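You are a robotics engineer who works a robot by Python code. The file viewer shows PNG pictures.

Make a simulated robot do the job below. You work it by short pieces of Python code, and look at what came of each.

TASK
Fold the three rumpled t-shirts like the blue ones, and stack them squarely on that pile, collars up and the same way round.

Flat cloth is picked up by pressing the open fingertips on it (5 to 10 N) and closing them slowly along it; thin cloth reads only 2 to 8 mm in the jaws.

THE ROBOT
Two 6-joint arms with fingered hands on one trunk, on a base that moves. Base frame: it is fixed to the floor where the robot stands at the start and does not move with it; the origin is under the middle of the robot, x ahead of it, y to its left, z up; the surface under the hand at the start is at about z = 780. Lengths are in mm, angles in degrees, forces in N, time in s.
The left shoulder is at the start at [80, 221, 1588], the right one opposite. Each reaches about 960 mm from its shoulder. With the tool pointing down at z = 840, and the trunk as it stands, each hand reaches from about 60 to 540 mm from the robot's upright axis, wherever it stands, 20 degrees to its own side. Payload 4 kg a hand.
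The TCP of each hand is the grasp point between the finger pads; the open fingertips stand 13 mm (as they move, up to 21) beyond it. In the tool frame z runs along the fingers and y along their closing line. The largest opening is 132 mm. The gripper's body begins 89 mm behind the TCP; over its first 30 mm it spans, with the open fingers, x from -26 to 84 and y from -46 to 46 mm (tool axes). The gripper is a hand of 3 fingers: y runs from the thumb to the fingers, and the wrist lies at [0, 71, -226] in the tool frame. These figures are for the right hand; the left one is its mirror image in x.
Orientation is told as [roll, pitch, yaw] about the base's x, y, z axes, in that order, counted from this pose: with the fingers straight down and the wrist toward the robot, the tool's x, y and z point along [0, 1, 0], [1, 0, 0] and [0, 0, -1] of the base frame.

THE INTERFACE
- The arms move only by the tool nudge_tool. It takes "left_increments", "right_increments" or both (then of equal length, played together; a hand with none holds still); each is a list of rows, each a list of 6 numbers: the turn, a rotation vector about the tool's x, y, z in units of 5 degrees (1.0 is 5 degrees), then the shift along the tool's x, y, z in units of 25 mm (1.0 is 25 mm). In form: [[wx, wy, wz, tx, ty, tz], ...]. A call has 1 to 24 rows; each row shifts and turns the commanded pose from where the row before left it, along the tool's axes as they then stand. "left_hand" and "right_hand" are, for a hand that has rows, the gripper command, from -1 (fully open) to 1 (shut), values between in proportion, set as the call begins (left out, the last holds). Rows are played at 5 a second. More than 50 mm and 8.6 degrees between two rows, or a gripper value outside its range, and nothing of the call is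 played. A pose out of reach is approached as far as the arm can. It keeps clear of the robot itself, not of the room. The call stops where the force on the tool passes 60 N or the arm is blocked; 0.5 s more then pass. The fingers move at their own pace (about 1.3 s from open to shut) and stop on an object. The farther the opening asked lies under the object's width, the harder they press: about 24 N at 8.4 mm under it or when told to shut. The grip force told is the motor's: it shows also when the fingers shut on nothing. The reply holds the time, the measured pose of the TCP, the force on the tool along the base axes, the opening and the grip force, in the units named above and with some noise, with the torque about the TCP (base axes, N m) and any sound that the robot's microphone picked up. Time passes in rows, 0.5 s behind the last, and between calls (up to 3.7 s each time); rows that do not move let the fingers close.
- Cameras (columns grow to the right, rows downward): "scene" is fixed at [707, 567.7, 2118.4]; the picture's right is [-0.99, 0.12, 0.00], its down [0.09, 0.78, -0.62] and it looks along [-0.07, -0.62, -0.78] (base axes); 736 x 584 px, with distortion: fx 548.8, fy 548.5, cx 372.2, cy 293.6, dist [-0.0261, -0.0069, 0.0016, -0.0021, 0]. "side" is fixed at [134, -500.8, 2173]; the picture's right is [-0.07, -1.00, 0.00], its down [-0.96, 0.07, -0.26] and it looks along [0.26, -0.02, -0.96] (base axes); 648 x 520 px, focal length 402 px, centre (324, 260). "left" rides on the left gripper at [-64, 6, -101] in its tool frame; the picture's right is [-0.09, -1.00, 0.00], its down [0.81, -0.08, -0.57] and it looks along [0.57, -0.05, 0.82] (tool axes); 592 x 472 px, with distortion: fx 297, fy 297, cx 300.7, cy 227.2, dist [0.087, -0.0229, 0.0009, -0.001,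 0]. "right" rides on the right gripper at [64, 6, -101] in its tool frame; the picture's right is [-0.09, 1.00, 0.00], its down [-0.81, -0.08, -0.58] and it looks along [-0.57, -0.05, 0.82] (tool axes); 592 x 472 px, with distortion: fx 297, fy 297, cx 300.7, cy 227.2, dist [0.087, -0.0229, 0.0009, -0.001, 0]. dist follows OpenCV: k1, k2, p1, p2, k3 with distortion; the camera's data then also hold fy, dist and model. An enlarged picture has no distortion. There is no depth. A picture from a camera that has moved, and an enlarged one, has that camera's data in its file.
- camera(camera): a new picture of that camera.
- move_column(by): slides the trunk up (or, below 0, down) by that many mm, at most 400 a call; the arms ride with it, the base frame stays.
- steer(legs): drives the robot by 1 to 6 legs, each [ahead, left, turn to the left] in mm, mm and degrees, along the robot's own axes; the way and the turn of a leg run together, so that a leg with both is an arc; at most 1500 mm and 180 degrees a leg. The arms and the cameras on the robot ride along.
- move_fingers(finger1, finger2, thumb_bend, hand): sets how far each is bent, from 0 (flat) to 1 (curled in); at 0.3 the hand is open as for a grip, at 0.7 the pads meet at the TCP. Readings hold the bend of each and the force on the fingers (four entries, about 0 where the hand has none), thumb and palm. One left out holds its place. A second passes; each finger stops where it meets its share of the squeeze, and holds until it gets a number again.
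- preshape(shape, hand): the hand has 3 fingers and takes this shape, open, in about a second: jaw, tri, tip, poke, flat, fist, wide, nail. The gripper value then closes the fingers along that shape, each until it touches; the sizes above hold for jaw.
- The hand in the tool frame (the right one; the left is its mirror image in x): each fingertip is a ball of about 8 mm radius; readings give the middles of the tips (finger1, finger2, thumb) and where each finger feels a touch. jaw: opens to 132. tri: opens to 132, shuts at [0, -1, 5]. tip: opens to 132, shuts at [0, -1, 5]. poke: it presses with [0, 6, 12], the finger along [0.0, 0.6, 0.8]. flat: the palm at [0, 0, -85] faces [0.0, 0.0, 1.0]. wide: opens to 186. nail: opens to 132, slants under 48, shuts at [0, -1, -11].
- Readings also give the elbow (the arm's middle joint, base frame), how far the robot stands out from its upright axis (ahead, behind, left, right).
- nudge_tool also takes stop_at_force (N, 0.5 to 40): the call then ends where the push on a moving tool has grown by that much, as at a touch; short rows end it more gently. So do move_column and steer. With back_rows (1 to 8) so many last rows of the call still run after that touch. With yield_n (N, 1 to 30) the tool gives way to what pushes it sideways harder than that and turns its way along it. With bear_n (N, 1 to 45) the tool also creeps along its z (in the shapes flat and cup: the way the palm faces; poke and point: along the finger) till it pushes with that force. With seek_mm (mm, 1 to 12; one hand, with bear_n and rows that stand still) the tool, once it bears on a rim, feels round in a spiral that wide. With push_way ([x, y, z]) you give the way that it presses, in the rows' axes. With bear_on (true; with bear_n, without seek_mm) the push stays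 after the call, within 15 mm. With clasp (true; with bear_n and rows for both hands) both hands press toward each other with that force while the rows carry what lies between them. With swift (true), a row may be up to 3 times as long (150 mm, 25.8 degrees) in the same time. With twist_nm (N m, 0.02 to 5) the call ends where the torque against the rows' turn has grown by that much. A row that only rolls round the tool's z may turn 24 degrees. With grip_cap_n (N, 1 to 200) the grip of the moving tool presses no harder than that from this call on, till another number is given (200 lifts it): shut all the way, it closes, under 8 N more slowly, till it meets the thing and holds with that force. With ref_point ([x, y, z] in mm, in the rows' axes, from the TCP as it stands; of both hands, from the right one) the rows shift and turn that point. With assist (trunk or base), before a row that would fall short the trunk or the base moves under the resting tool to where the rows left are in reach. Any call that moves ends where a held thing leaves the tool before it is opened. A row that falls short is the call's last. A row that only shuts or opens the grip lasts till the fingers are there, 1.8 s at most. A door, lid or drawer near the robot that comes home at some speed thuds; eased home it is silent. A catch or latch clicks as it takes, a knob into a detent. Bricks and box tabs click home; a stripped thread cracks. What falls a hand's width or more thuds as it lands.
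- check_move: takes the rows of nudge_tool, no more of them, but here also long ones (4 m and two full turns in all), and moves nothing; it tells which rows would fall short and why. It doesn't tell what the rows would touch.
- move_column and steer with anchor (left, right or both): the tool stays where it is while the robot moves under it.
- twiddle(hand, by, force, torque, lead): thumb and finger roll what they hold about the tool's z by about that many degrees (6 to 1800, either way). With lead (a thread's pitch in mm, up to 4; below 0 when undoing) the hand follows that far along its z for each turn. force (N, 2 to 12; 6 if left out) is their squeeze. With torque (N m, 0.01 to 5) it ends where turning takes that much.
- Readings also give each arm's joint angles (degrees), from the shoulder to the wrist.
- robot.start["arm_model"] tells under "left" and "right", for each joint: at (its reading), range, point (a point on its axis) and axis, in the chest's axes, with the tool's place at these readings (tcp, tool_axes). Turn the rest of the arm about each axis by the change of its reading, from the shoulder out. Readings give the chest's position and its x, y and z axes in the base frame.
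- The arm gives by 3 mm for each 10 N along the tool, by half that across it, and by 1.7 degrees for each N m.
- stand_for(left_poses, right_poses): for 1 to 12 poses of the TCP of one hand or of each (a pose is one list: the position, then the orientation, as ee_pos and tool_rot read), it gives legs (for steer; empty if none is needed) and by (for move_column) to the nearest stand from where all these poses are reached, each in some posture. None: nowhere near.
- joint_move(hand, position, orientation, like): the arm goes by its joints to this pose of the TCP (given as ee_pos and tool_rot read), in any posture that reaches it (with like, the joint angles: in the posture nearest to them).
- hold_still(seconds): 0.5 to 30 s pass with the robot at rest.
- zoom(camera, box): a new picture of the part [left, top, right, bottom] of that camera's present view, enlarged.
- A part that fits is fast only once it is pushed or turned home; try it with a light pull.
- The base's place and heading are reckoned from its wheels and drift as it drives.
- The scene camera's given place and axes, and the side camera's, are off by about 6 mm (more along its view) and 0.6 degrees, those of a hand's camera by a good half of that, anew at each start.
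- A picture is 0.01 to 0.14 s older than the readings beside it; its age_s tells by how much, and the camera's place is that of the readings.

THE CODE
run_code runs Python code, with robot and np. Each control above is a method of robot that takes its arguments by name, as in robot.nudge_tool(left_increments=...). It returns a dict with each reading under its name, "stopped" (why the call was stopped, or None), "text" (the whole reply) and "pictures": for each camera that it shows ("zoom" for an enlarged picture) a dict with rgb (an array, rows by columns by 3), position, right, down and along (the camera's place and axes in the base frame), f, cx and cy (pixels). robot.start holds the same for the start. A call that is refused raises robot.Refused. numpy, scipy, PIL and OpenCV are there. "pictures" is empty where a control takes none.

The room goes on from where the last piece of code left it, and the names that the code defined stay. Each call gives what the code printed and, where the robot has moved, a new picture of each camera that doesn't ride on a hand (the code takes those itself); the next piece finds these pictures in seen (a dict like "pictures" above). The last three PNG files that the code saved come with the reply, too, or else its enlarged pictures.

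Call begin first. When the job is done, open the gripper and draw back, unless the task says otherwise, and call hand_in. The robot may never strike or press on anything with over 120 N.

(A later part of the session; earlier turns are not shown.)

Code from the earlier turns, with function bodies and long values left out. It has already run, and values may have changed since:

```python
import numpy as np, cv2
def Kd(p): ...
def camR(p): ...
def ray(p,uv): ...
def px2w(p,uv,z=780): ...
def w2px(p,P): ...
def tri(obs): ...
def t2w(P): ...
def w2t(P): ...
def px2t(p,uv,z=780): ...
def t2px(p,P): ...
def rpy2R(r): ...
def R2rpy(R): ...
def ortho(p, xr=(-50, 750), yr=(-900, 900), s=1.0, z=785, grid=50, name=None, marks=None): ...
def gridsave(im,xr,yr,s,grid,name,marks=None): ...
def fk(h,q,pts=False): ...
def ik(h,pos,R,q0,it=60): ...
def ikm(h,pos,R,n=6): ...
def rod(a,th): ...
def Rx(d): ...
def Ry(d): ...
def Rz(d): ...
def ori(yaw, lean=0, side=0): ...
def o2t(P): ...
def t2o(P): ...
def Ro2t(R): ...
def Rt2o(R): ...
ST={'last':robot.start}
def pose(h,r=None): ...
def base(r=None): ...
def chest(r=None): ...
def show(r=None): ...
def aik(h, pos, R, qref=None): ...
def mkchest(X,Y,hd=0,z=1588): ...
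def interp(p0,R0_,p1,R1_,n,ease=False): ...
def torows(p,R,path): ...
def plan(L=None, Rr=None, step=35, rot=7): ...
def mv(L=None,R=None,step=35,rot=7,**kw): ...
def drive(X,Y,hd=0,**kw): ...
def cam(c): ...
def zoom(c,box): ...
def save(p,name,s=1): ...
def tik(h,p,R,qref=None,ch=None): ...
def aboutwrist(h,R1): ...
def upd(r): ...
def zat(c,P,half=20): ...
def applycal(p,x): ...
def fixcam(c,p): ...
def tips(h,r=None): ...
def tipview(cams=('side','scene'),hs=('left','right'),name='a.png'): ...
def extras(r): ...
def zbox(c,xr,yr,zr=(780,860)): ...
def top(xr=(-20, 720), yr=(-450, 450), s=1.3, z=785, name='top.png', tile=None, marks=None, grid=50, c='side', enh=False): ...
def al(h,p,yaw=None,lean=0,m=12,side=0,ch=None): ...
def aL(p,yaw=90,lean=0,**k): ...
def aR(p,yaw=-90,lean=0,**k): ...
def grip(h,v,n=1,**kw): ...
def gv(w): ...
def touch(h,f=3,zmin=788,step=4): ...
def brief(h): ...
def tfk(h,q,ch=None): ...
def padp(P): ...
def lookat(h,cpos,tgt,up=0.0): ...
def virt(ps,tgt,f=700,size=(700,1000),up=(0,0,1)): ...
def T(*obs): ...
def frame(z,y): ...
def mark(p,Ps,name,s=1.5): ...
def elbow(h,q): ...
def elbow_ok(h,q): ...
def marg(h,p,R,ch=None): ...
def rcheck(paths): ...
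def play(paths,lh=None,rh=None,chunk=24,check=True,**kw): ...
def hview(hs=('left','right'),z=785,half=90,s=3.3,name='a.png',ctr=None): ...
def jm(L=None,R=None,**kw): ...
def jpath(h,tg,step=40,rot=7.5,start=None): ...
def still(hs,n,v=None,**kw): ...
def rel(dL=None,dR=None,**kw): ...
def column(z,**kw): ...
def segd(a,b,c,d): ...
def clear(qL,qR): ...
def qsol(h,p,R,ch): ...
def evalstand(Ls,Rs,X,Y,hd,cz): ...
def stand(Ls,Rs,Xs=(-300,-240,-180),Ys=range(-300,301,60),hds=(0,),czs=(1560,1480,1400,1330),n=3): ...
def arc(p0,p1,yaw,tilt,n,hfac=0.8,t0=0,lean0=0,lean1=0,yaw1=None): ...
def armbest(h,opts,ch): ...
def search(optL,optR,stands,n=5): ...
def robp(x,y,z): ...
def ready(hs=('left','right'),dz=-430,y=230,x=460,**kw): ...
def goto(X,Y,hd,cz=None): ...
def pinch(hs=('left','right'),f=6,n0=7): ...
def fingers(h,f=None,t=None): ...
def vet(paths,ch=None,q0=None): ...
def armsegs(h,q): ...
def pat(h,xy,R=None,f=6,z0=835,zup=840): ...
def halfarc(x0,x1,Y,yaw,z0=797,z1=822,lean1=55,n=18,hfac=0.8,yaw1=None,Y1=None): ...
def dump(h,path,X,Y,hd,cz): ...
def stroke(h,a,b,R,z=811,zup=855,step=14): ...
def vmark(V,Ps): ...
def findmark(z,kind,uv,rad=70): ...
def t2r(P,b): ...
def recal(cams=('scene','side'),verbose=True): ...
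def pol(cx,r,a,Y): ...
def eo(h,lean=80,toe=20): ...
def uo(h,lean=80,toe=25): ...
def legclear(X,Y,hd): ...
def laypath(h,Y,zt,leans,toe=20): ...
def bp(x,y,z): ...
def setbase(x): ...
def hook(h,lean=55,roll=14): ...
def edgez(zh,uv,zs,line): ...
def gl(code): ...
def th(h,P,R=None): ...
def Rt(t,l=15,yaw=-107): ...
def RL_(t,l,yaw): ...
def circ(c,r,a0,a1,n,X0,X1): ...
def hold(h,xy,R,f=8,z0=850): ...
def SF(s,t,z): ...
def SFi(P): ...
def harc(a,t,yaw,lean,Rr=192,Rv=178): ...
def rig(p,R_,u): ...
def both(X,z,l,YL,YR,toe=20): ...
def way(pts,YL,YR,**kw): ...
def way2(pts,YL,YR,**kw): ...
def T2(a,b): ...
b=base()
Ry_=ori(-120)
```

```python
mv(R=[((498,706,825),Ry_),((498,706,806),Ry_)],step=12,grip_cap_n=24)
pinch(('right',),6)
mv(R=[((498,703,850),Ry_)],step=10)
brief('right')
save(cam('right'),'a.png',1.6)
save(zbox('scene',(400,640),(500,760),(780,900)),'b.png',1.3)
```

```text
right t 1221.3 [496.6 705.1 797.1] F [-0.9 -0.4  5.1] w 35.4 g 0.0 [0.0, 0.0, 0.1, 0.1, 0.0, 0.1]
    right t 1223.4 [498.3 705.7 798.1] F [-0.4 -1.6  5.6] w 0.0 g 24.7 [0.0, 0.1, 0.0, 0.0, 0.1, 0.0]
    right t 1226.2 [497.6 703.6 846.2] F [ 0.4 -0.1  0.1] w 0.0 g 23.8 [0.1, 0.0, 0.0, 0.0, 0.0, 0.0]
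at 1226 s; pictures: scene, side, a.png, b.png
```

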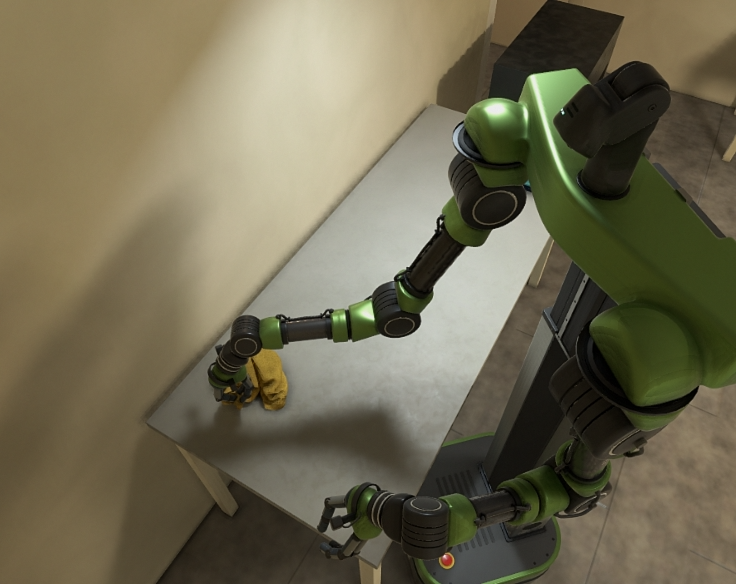

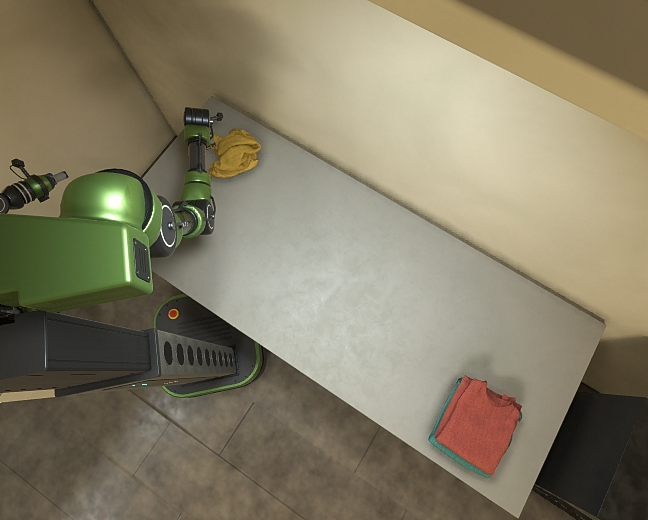

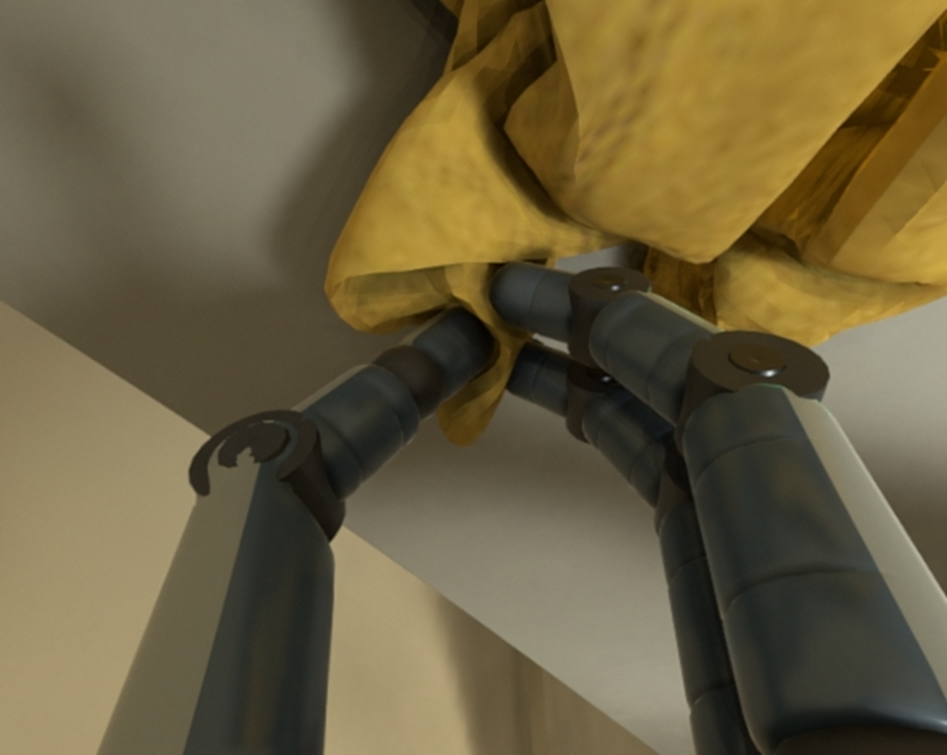

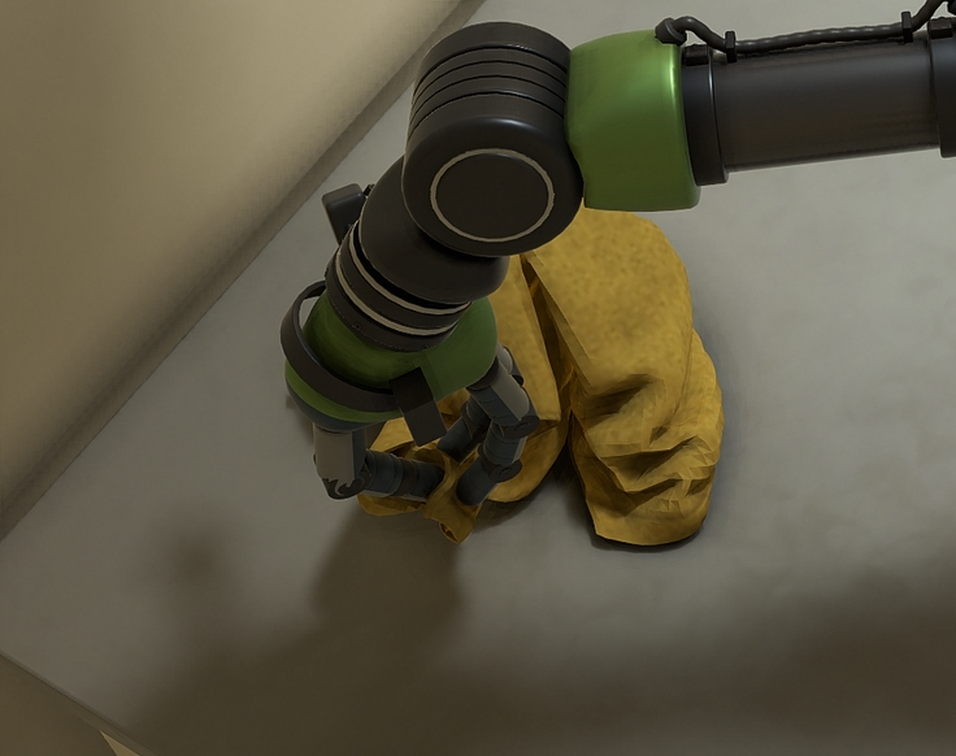

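```python
H45=Rz(45)
mv(R=[((490,680,950),ori(-105))],step=25)
jm(R=((440,640,1220),H45@ori(-90,60)))
column(1588)
brief('right'); show()
save(zbox('scene',(330,560),(520,760),(780,1400)),'b.png',1.3)
```

```text
right t 1233.4 [ 439.6  639.3 1353.9] F [-0.6 -0.2 -0.3] w 0.0 g 24.2 [0.1, 0.0, 0.1, 0.0, 0.0, 0.0]
t=1233.4 stopped: None base [-137.2  424.2   45.3] chestz 1587.0
  left [  71.4  899.6 1171.7] rpy [-40.   7. 143.] F [-0.3 -0.4  0.8] w 15.2 g 0.0 q [  7 -17 133  46 -78  84]
  right [ 439.6  639.3 1353.9] rpy [ 60.   0. -45.] F [-0.6 -0.2 -0.3] w 0.0 g 24.2 q [ 22   5 138  57 -94  78]
at 1234 s; pictures: scene, side, b.png
```

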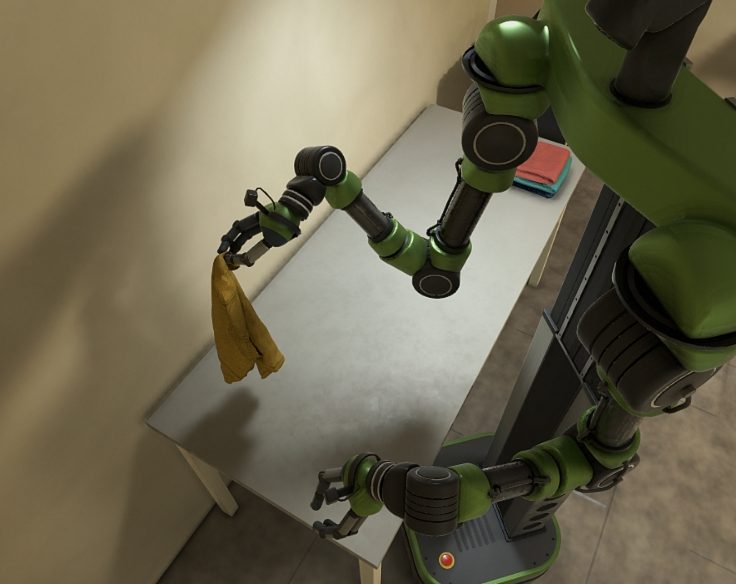

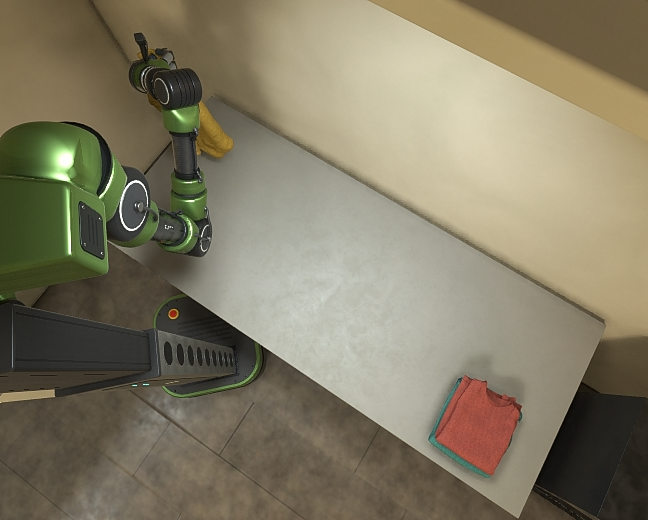

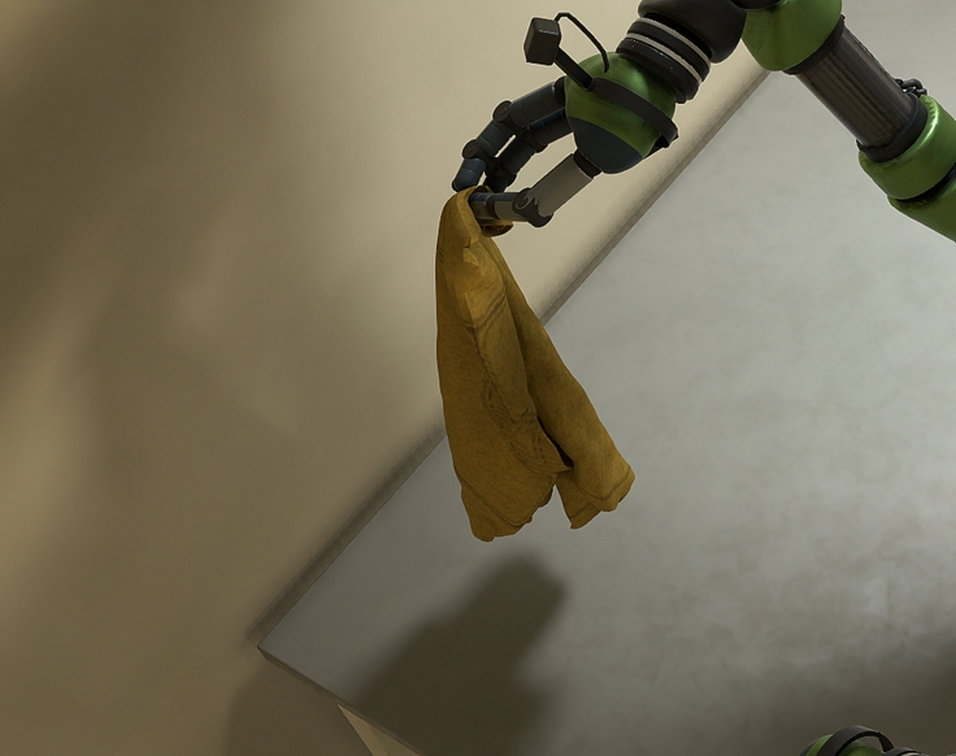

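```python
goto(-241,60,0)
recal()
jm(R=((380,-80,1420),ori(-90,82)))
p,R_=lookat('left',np.array([220,260,1150.]),(380,-80,1150))
print(p.round())
jm(L=(p,R_),lh=gv(100))
still(['left'],3)
pl=cam('left'); v1=virt([pl],(380,-80,1140),f=560,size=(700,1000)); save(v1,'a.png')
zs=zbox('scene',(280,480),(-200,60),(840,1440)); save(zs,'b.png',1.3)
zd=zbox('side',(280,480),(-200,60),(840,1440)); save(zd,'c.png',1.3)
show()
```

```text
recal ['red', 'led'] [-9.84 -2.66 -0.13]
[ 274.  153. 1147.]
t=1246.5 stopped: None base [-2.517e+02  6.160e+01 -2.000e-01] chestz 1587.3
  left [ 275.1  153.4 1145.8] rpy [  52.   47. -159.] F [ 0.1 -0.   0. ] w 100.4 g 0.1 q [ -4 -22 112 124 -15  90]
  right [ 379.3  -80.6 1421.8] rpy [ 82.   0. -90.] F [-0.2 -0.9 -0.7] w 0.0 g 23.5 q [ -2   6 134  43 -65  69]
at 1247 s; pictures: scene, side, a.png, b.png, c.png
```

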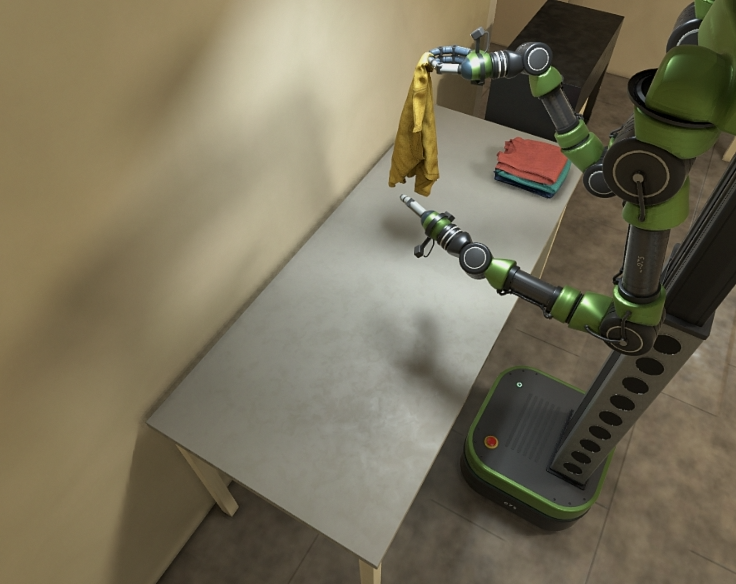

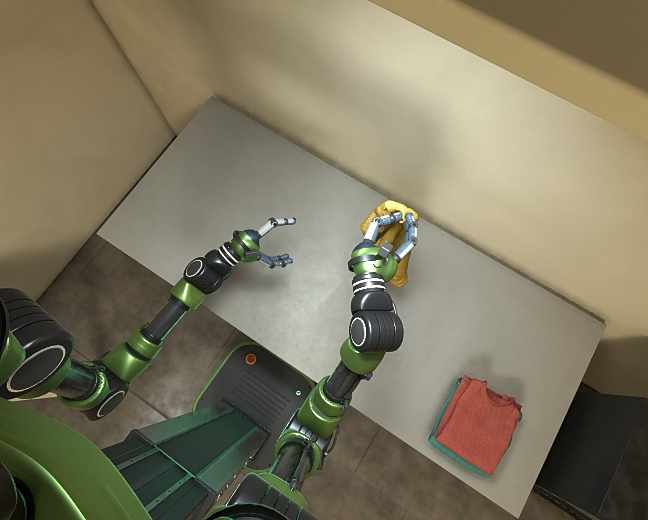

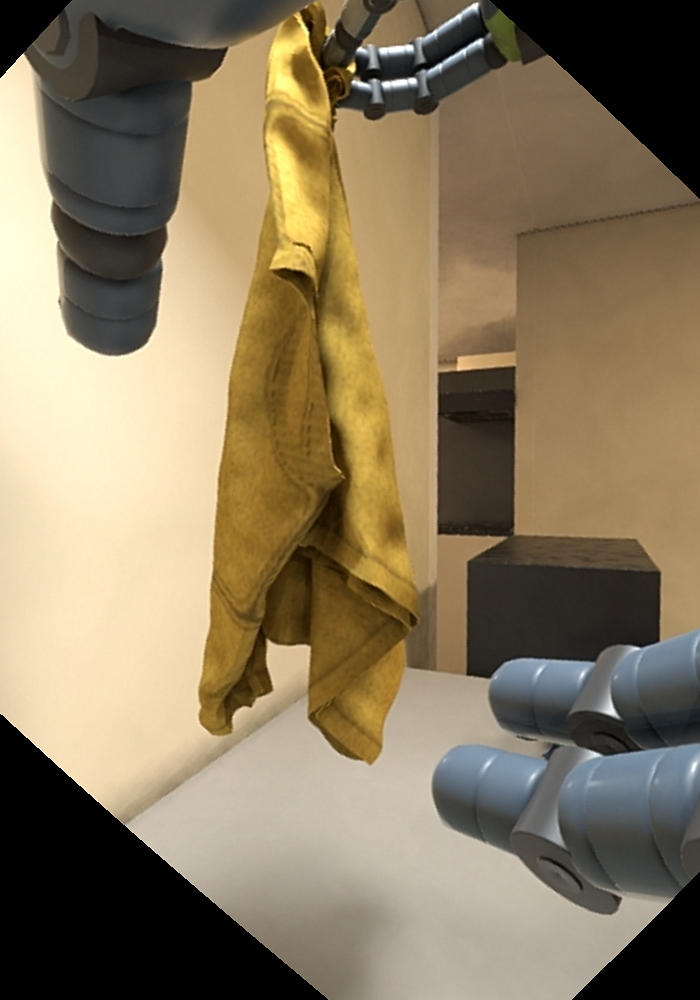

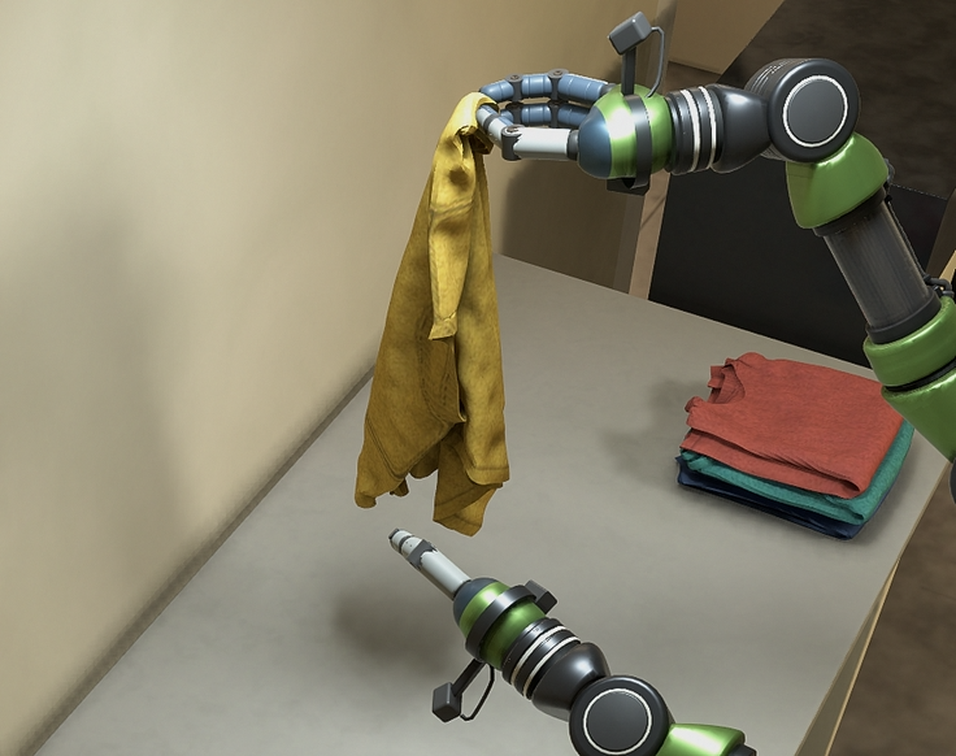

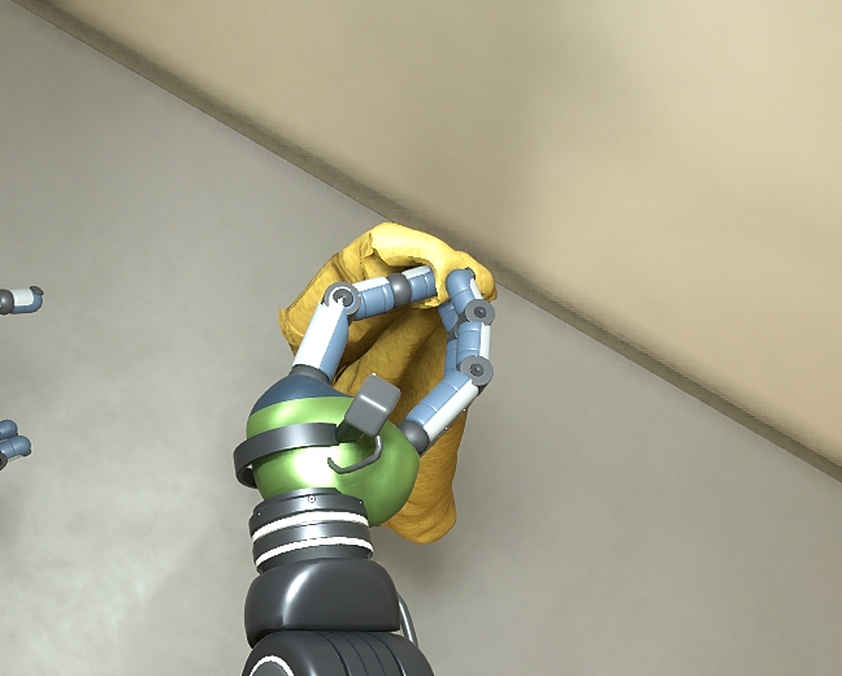

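```python
z=zoom('left',[150,110,450,350]); v1=virt([pl,z],(400,-70,1080),f=1100,size=(700,1000)); save(v1,'a.png')
p,R_=lookat('left',np.array([420,230,1080.]),(400,-70,1060))
print(p.round())
jm(L=(p,R_))
still(['left'],3)
pl2=cam('left'); z=zoom('left',[130,90,470,365]); v2=virt([pl2,z],(400,-70,1080),f=900,size=(700,1000)); save(v2,'b.png')
zs=zbox('scene',(330,470),(-150,20),(880,1220)); save(zs,'c.png',1.3)
```

```text
[ 416.  111. 1069.]
at 1249 s; pictures: scene, side, a.png, b.png, c.png
```

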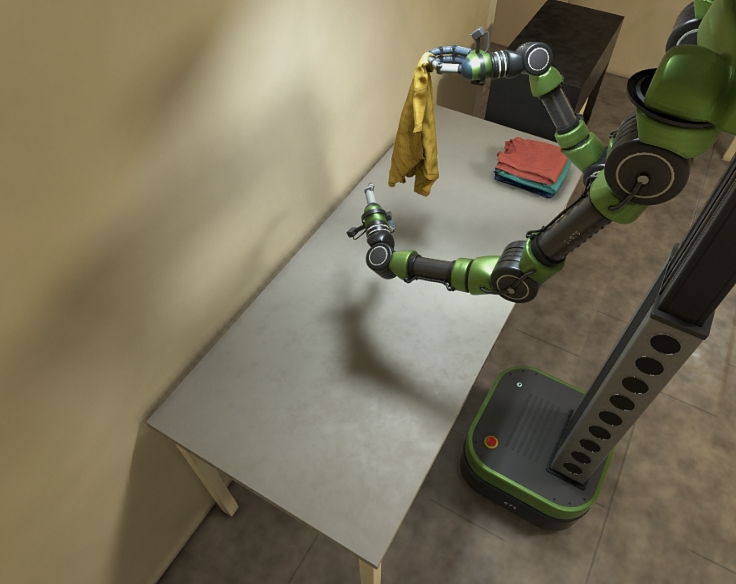

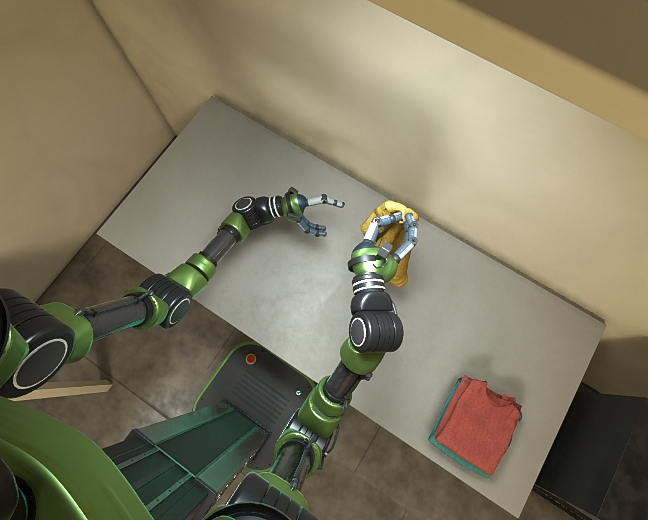

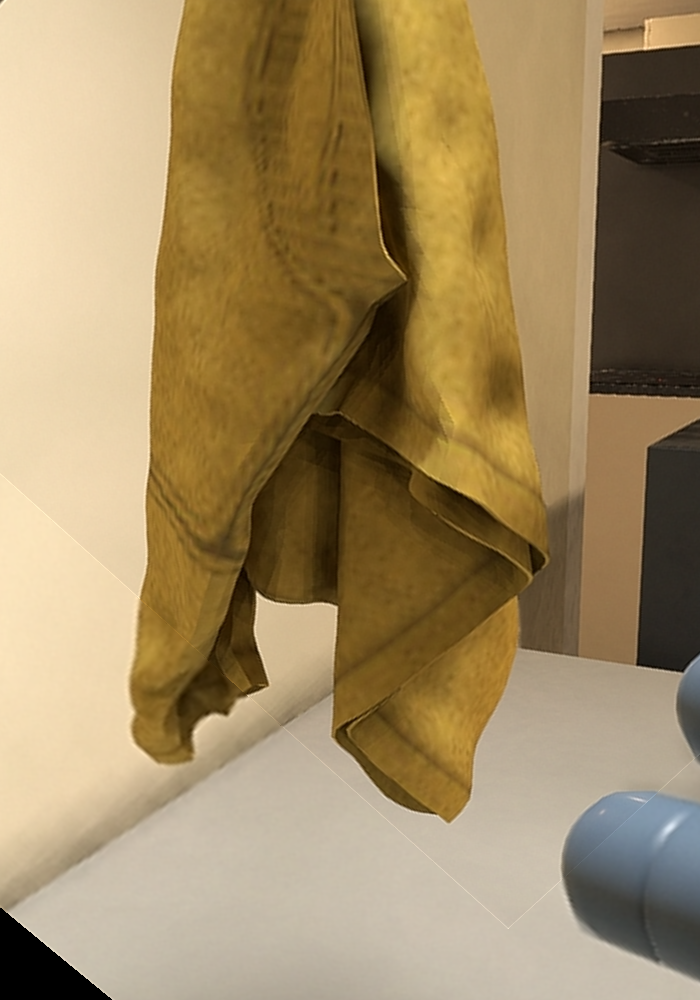

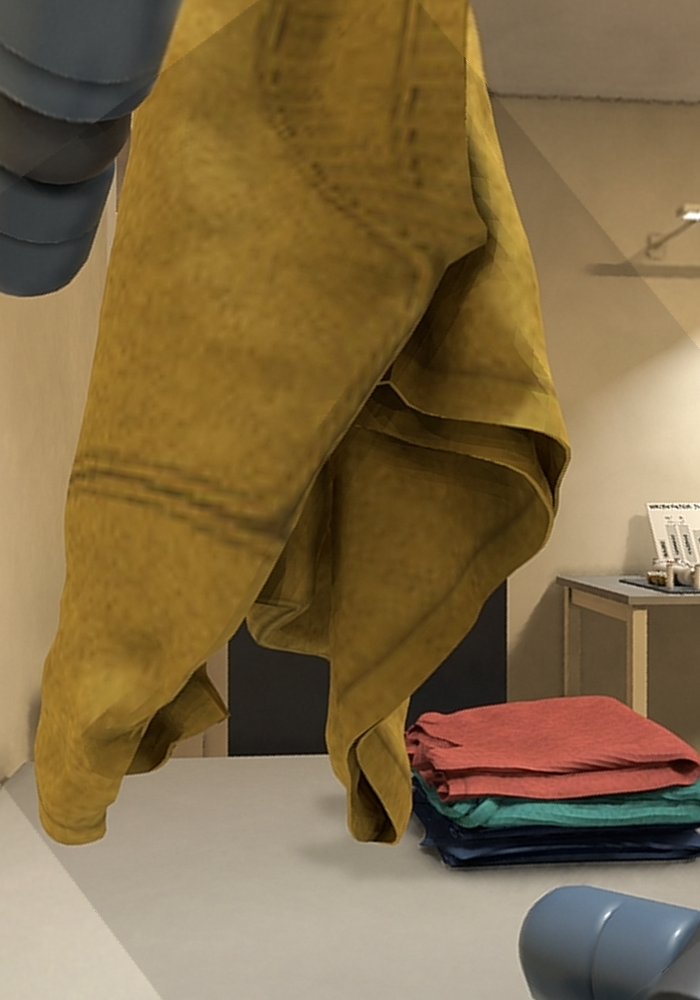

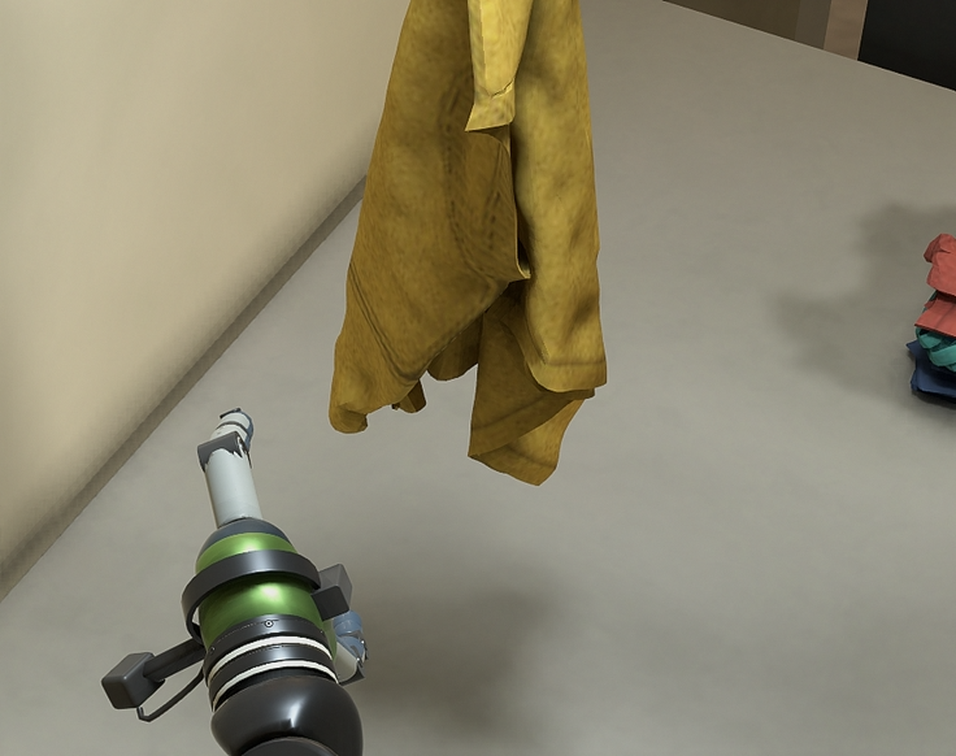

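```python
s=1.3
ct=T((v1,(405,279)),(v2,(486,243)),(zs,(530/s,277/s)))
sh=T((v1,(240,565)),(v2,(280,552)),(zs,(421/s,378/s)))
seam=T((v1,(150,478)),(v2,(72,478)),(zs,(347/s,280/s)))
cuff=T((v1,(190,762)),(v2,(103,838)),(zs,(365/s,430/s)))
low=T((v1,(450,822)),(v2,(385,842)),(zs,(540/s,485/s)))
h1=T((v1,(548,565)),(v2,(570,450)),(zs,(606/s,383/s)))
h2=T((v1,(335,735)),(v2,(352,745)),(zs,(470/s,457/s)))
h3=T((v1,(338,413)),(v2,(390,382)))
```

```text
[ 361.  -42. 1157.] [5.  1.6 4.2]
[ 423.  -46. 1063.] [6.7 1.3 6.1]
[ 488.  -77. 1084.] [5.5 5.6 7.9]
[ 487. -102.  956.] [8.4 0.9 8.7]
[ 382. -132.  940.] [5.1 1.6 3.7]
[ 324.  -65. 1084.] [16.8 13.   6.5]
[401. -71. 997.] [6.4 1.5 5.3]
[ 389.  -42. 1115.] [1.3 1.3]
at 1249 s; pictures: none, as the robot has not moved
```

```python
ct=T((v1,(405,279)),(v2,(486,243)))
sh=T((v1,(240,565)),(v2,(280,552)))
sm=T((v1,(195,530)),(v2,(175,505)))
def RA(a,n):
    a=np.array(a,float); a/=np.linalg.norm(a); y=np.array(n,float); y-=a*(y@a); y/=np.linalg.norm(y); return np.c_[np.cross(y,a),y,a]
print(ori(90,80).round(2))
Rg=RA((0.84,-0.42,0.33),(0.40,0.91,0.1)); print(Rg.round(2))
e_=(sh-ct)/np.linalg.norm(sh-ct); G=sh-16*e_+16*Rg[:,2]; print(G.round())
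pre=G-70*Rg[:,2]+np.array([0,8,0])
for P in (pre,G): print([(np.round(q),round(m,1)) for q,m in tik('left',P,Rg,np.array(ST['last']['left_joint angles']))][:2])
mv(L=[((340,130,1060),None)])
jm(L=(pre+np.array([-20,50,0]),Rg),lh=gv(44))
mv(L=[(pre,Rg)],step=20)
still(['left'],3)
pl3=cam('left'); save(pl3,'a.png',1.7)
zs=zbox('scene',(330,470),(-150,20),(950,1220)); save(zs,'c.png',1.3)
brief('left')
```

```text
[ 362.  -33. 1155.] [0.8 0.8]
[ 422.  -34. 1063.] [1.5 1.5]
[ 453.  -48. 1073.] [5.6 5.6]
[[-0.17  0.    0.98]
 [ 0.    1.    0.  ]
 [-0.98  0.   -0.17]]
[[ 0.34  0.41  0.84]
 [-0.05  0.91 -0.42]
 [-0.94  0.1   0.33]]
[ 427.  -41. 1082.]
[(array([-18.,  22.,   0.,  25., 128., -69., -71.]), np.float64(23.5)), (array([-18.,  22.,   0.,  25., -52.,  69., 109.]), np.float64(23.5))]
[]
    left t 1257.2 [ 369.2   -3.4 1057.9] F [-0.5  0.3  0.6] w 44.5 g 0.1 [0.1, 0.0, 0.0, 0.0, 0.1, 0.0]
at 1257 s; pictures: scene, side, a.png, c.png
```

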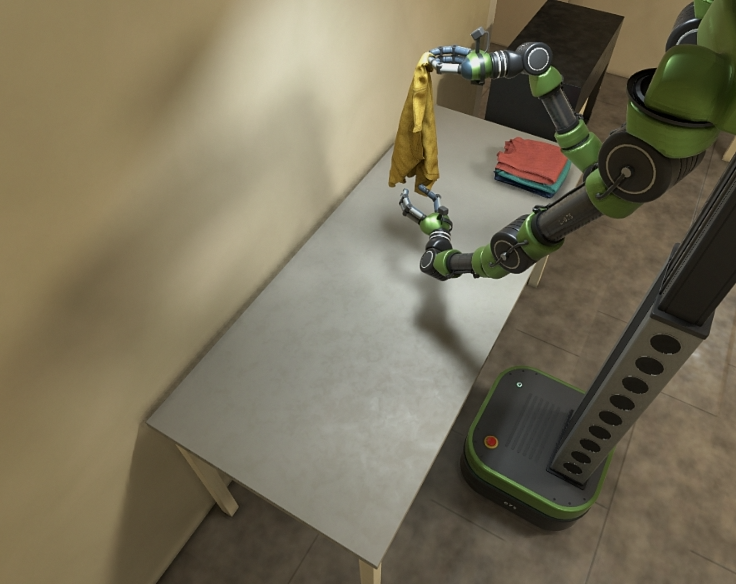

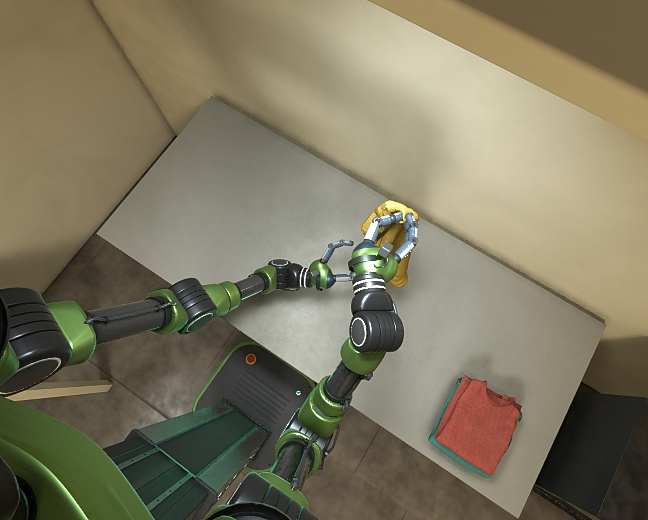

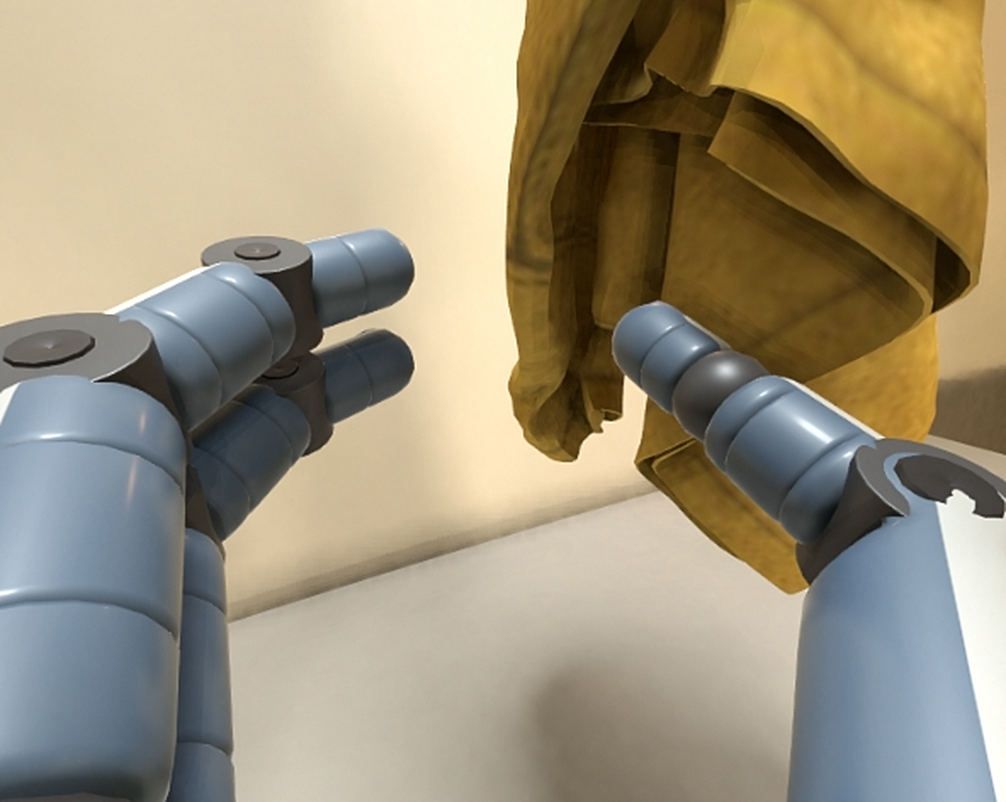

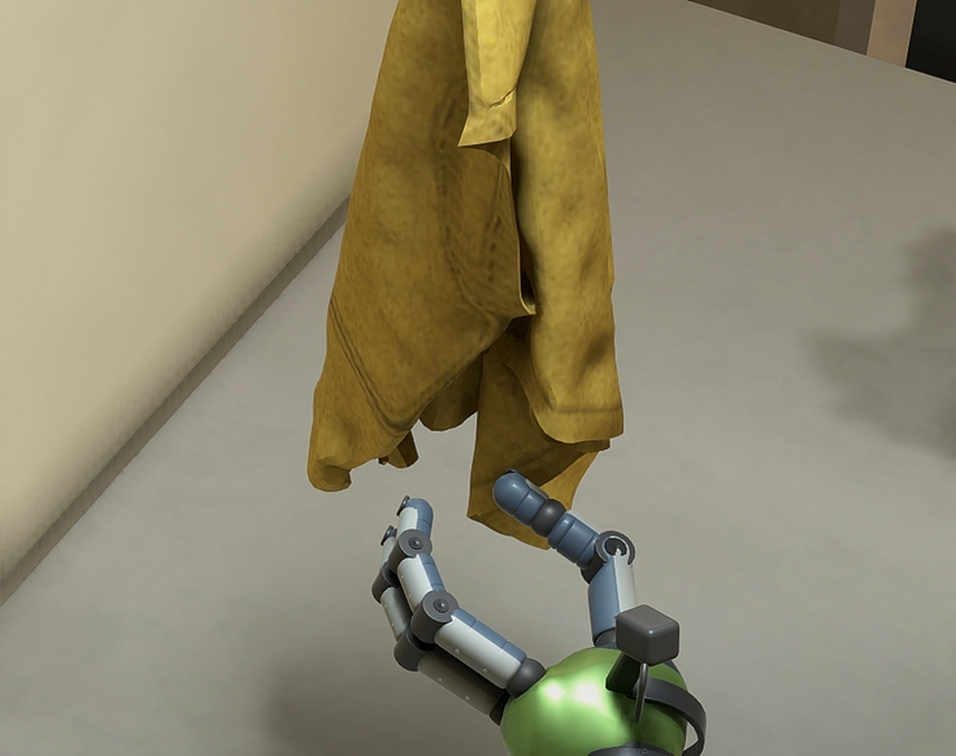

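```python
s=1.7
T((pl3,(650/s,70/s)),(v2,(390,382)),(v1,(338,413)))
T((pl3,(545/s,280/s)),(v2,(280,552)),(v1,(240,565)))
column(1490,anchor='both')
G=sh-5*e_+17*Rg[:,2]+np.array([0,2,0]); print(G.round())
mv(L=[(G-45*Rg[:,2],Rg),(G-20*Rg[:,2],Rg)],step=12)
still(['left'],2)
save(cam('left'),'a.png',1.7)
mv(L=[(G,Rg)],step=8)
still(['left'],2)
save(cam('left'),'b.png',1.7)
zs=zbox('scene',(330,470),(-150,20),(950,1220)); save(zs,'c.png',1.3)
brief('left')
```

```text
[ 388.  -48. 1119.] [9.6 2.5 7.4]
[ 423.  -40. 1066.] [7.8 1.8 6.1]
[ 434.  -39. 1073.]
    left t 1263.7 [ 434.8  -38.5 1072.9] F [-0.2 -0.1  0.4] w 44.5 g 0.0 [0.0, 0.1, 0.0, 0.1, 0.1, 0.0]
at 1264 s; pictures: scene, side, a.png, b.png, c.png
```

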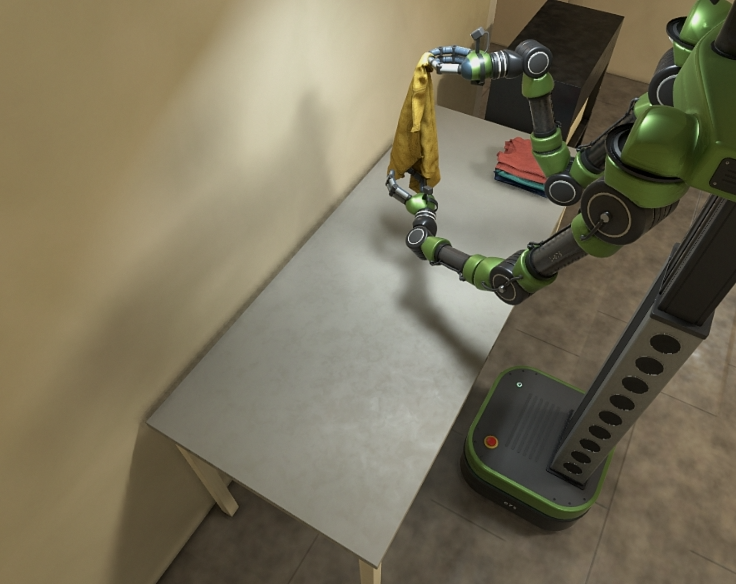

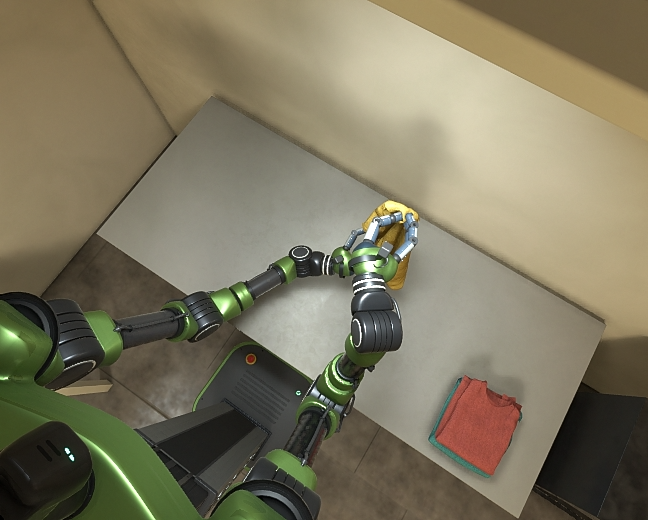

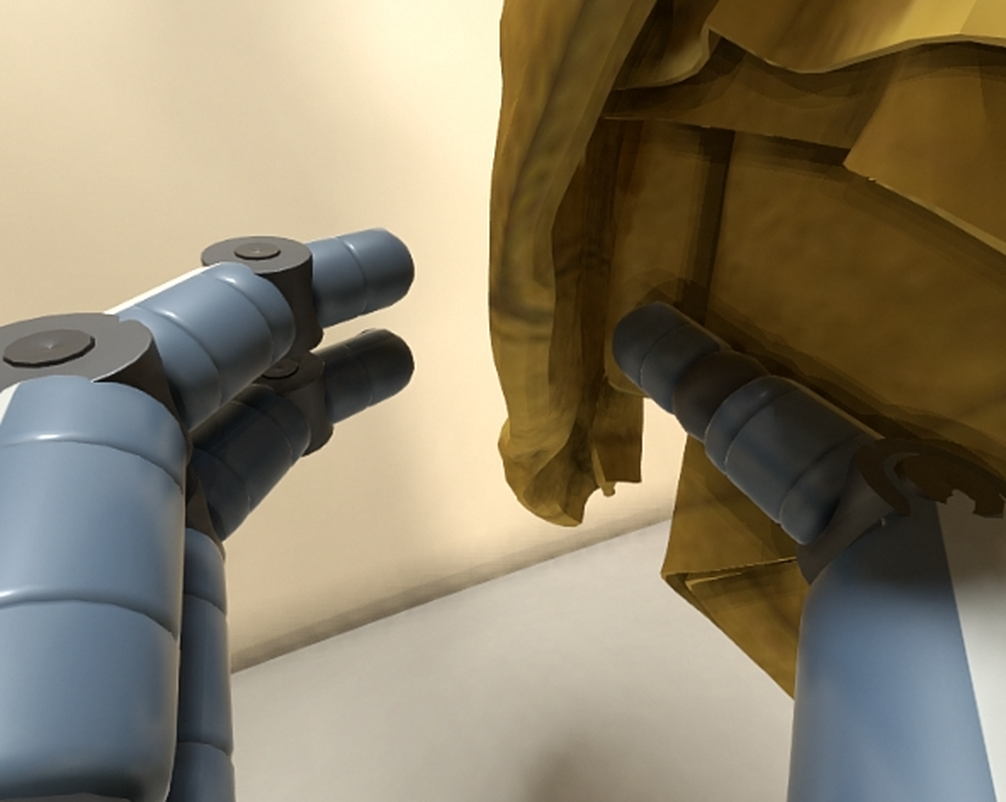

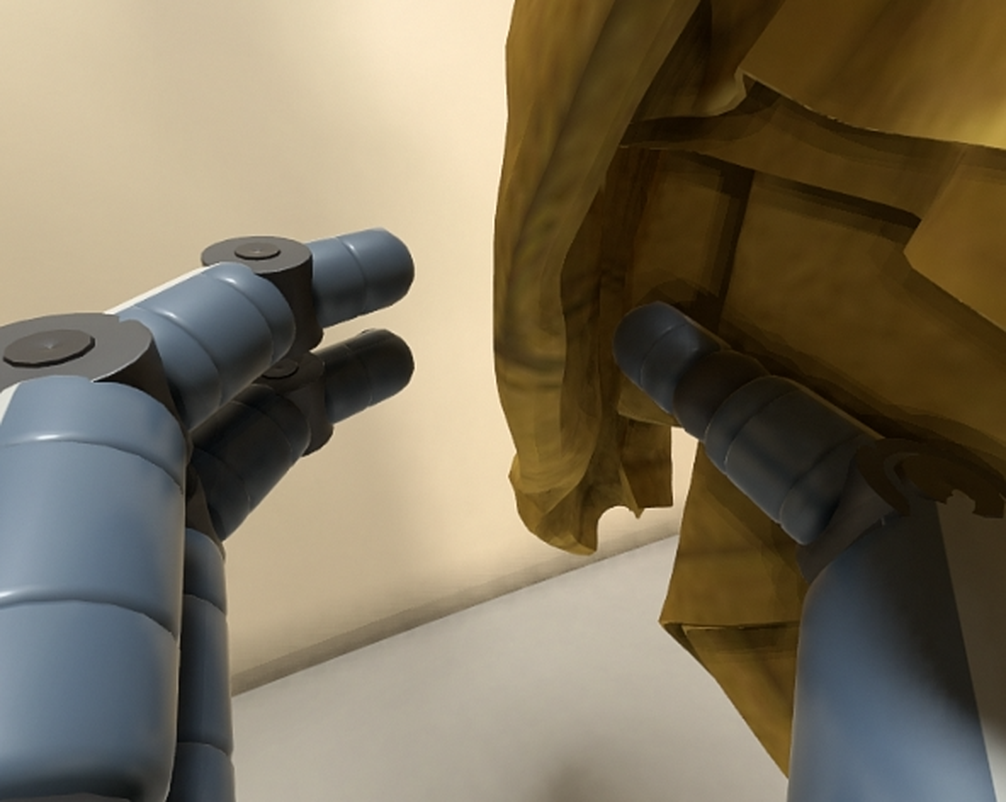

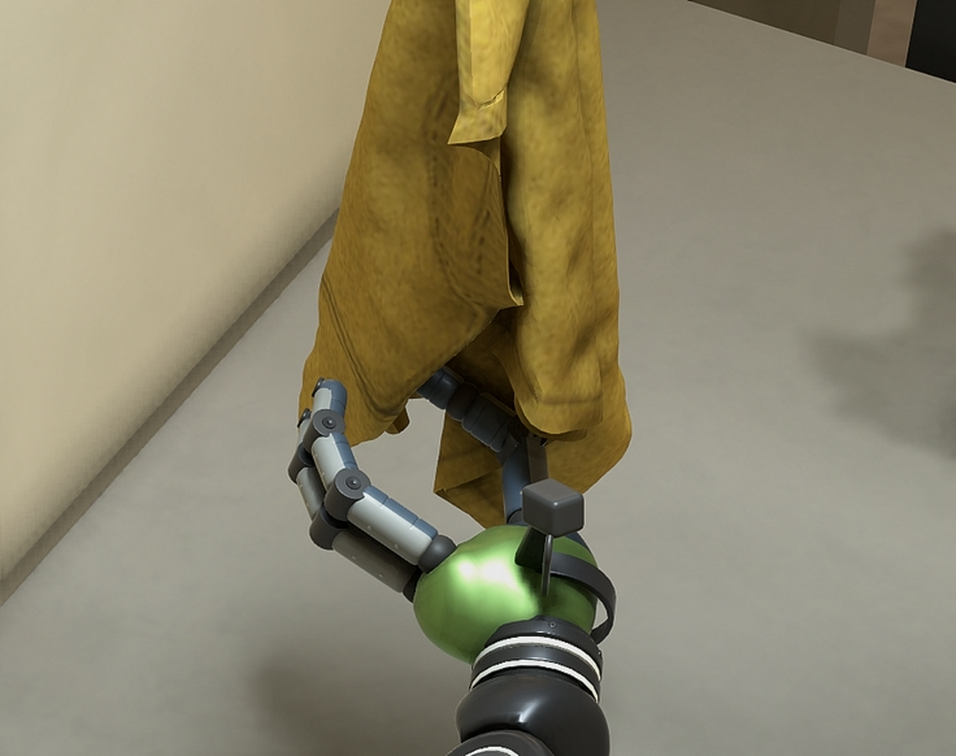

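```python
G2=G-10*Rg[:,2]-16*Rg[:,0]
mv(L=[(G2,Rg)],step=8)
still(['left'],2)
save(cam('left'),'a.png',1.5)
still(['left'],7,1,grip_cap_n=24)
brief('left')
mv(L=[(G2+np.array([-20,50,25]),Rg)],step=14)
still(['left'],2)
save(cam('left'),'b.png',1.5)
zs=zbox('scene',(330,470),(-150,20),(950,1220)); save(zs,'c.png',1.3)
brief('left')
```

```text
left t 1268.6 [ 419.4  -34.6 1084.5] F [-1.  -0.2  0. ] w 0.1 g 23.8 [0.0, 0.0, 0.0, 0.0, 0.0, 0.0]
    left t 1271.1 [ 400.    15.5 1110.7] F [ 0.3 -0.1  0.6] w 0.1 g 23.5 [0.1, 0.1, 0.0, 0.0, 0.1, 0.0]
at 1271 s; pictures: scene, side, a.png, b.png, c.png
```

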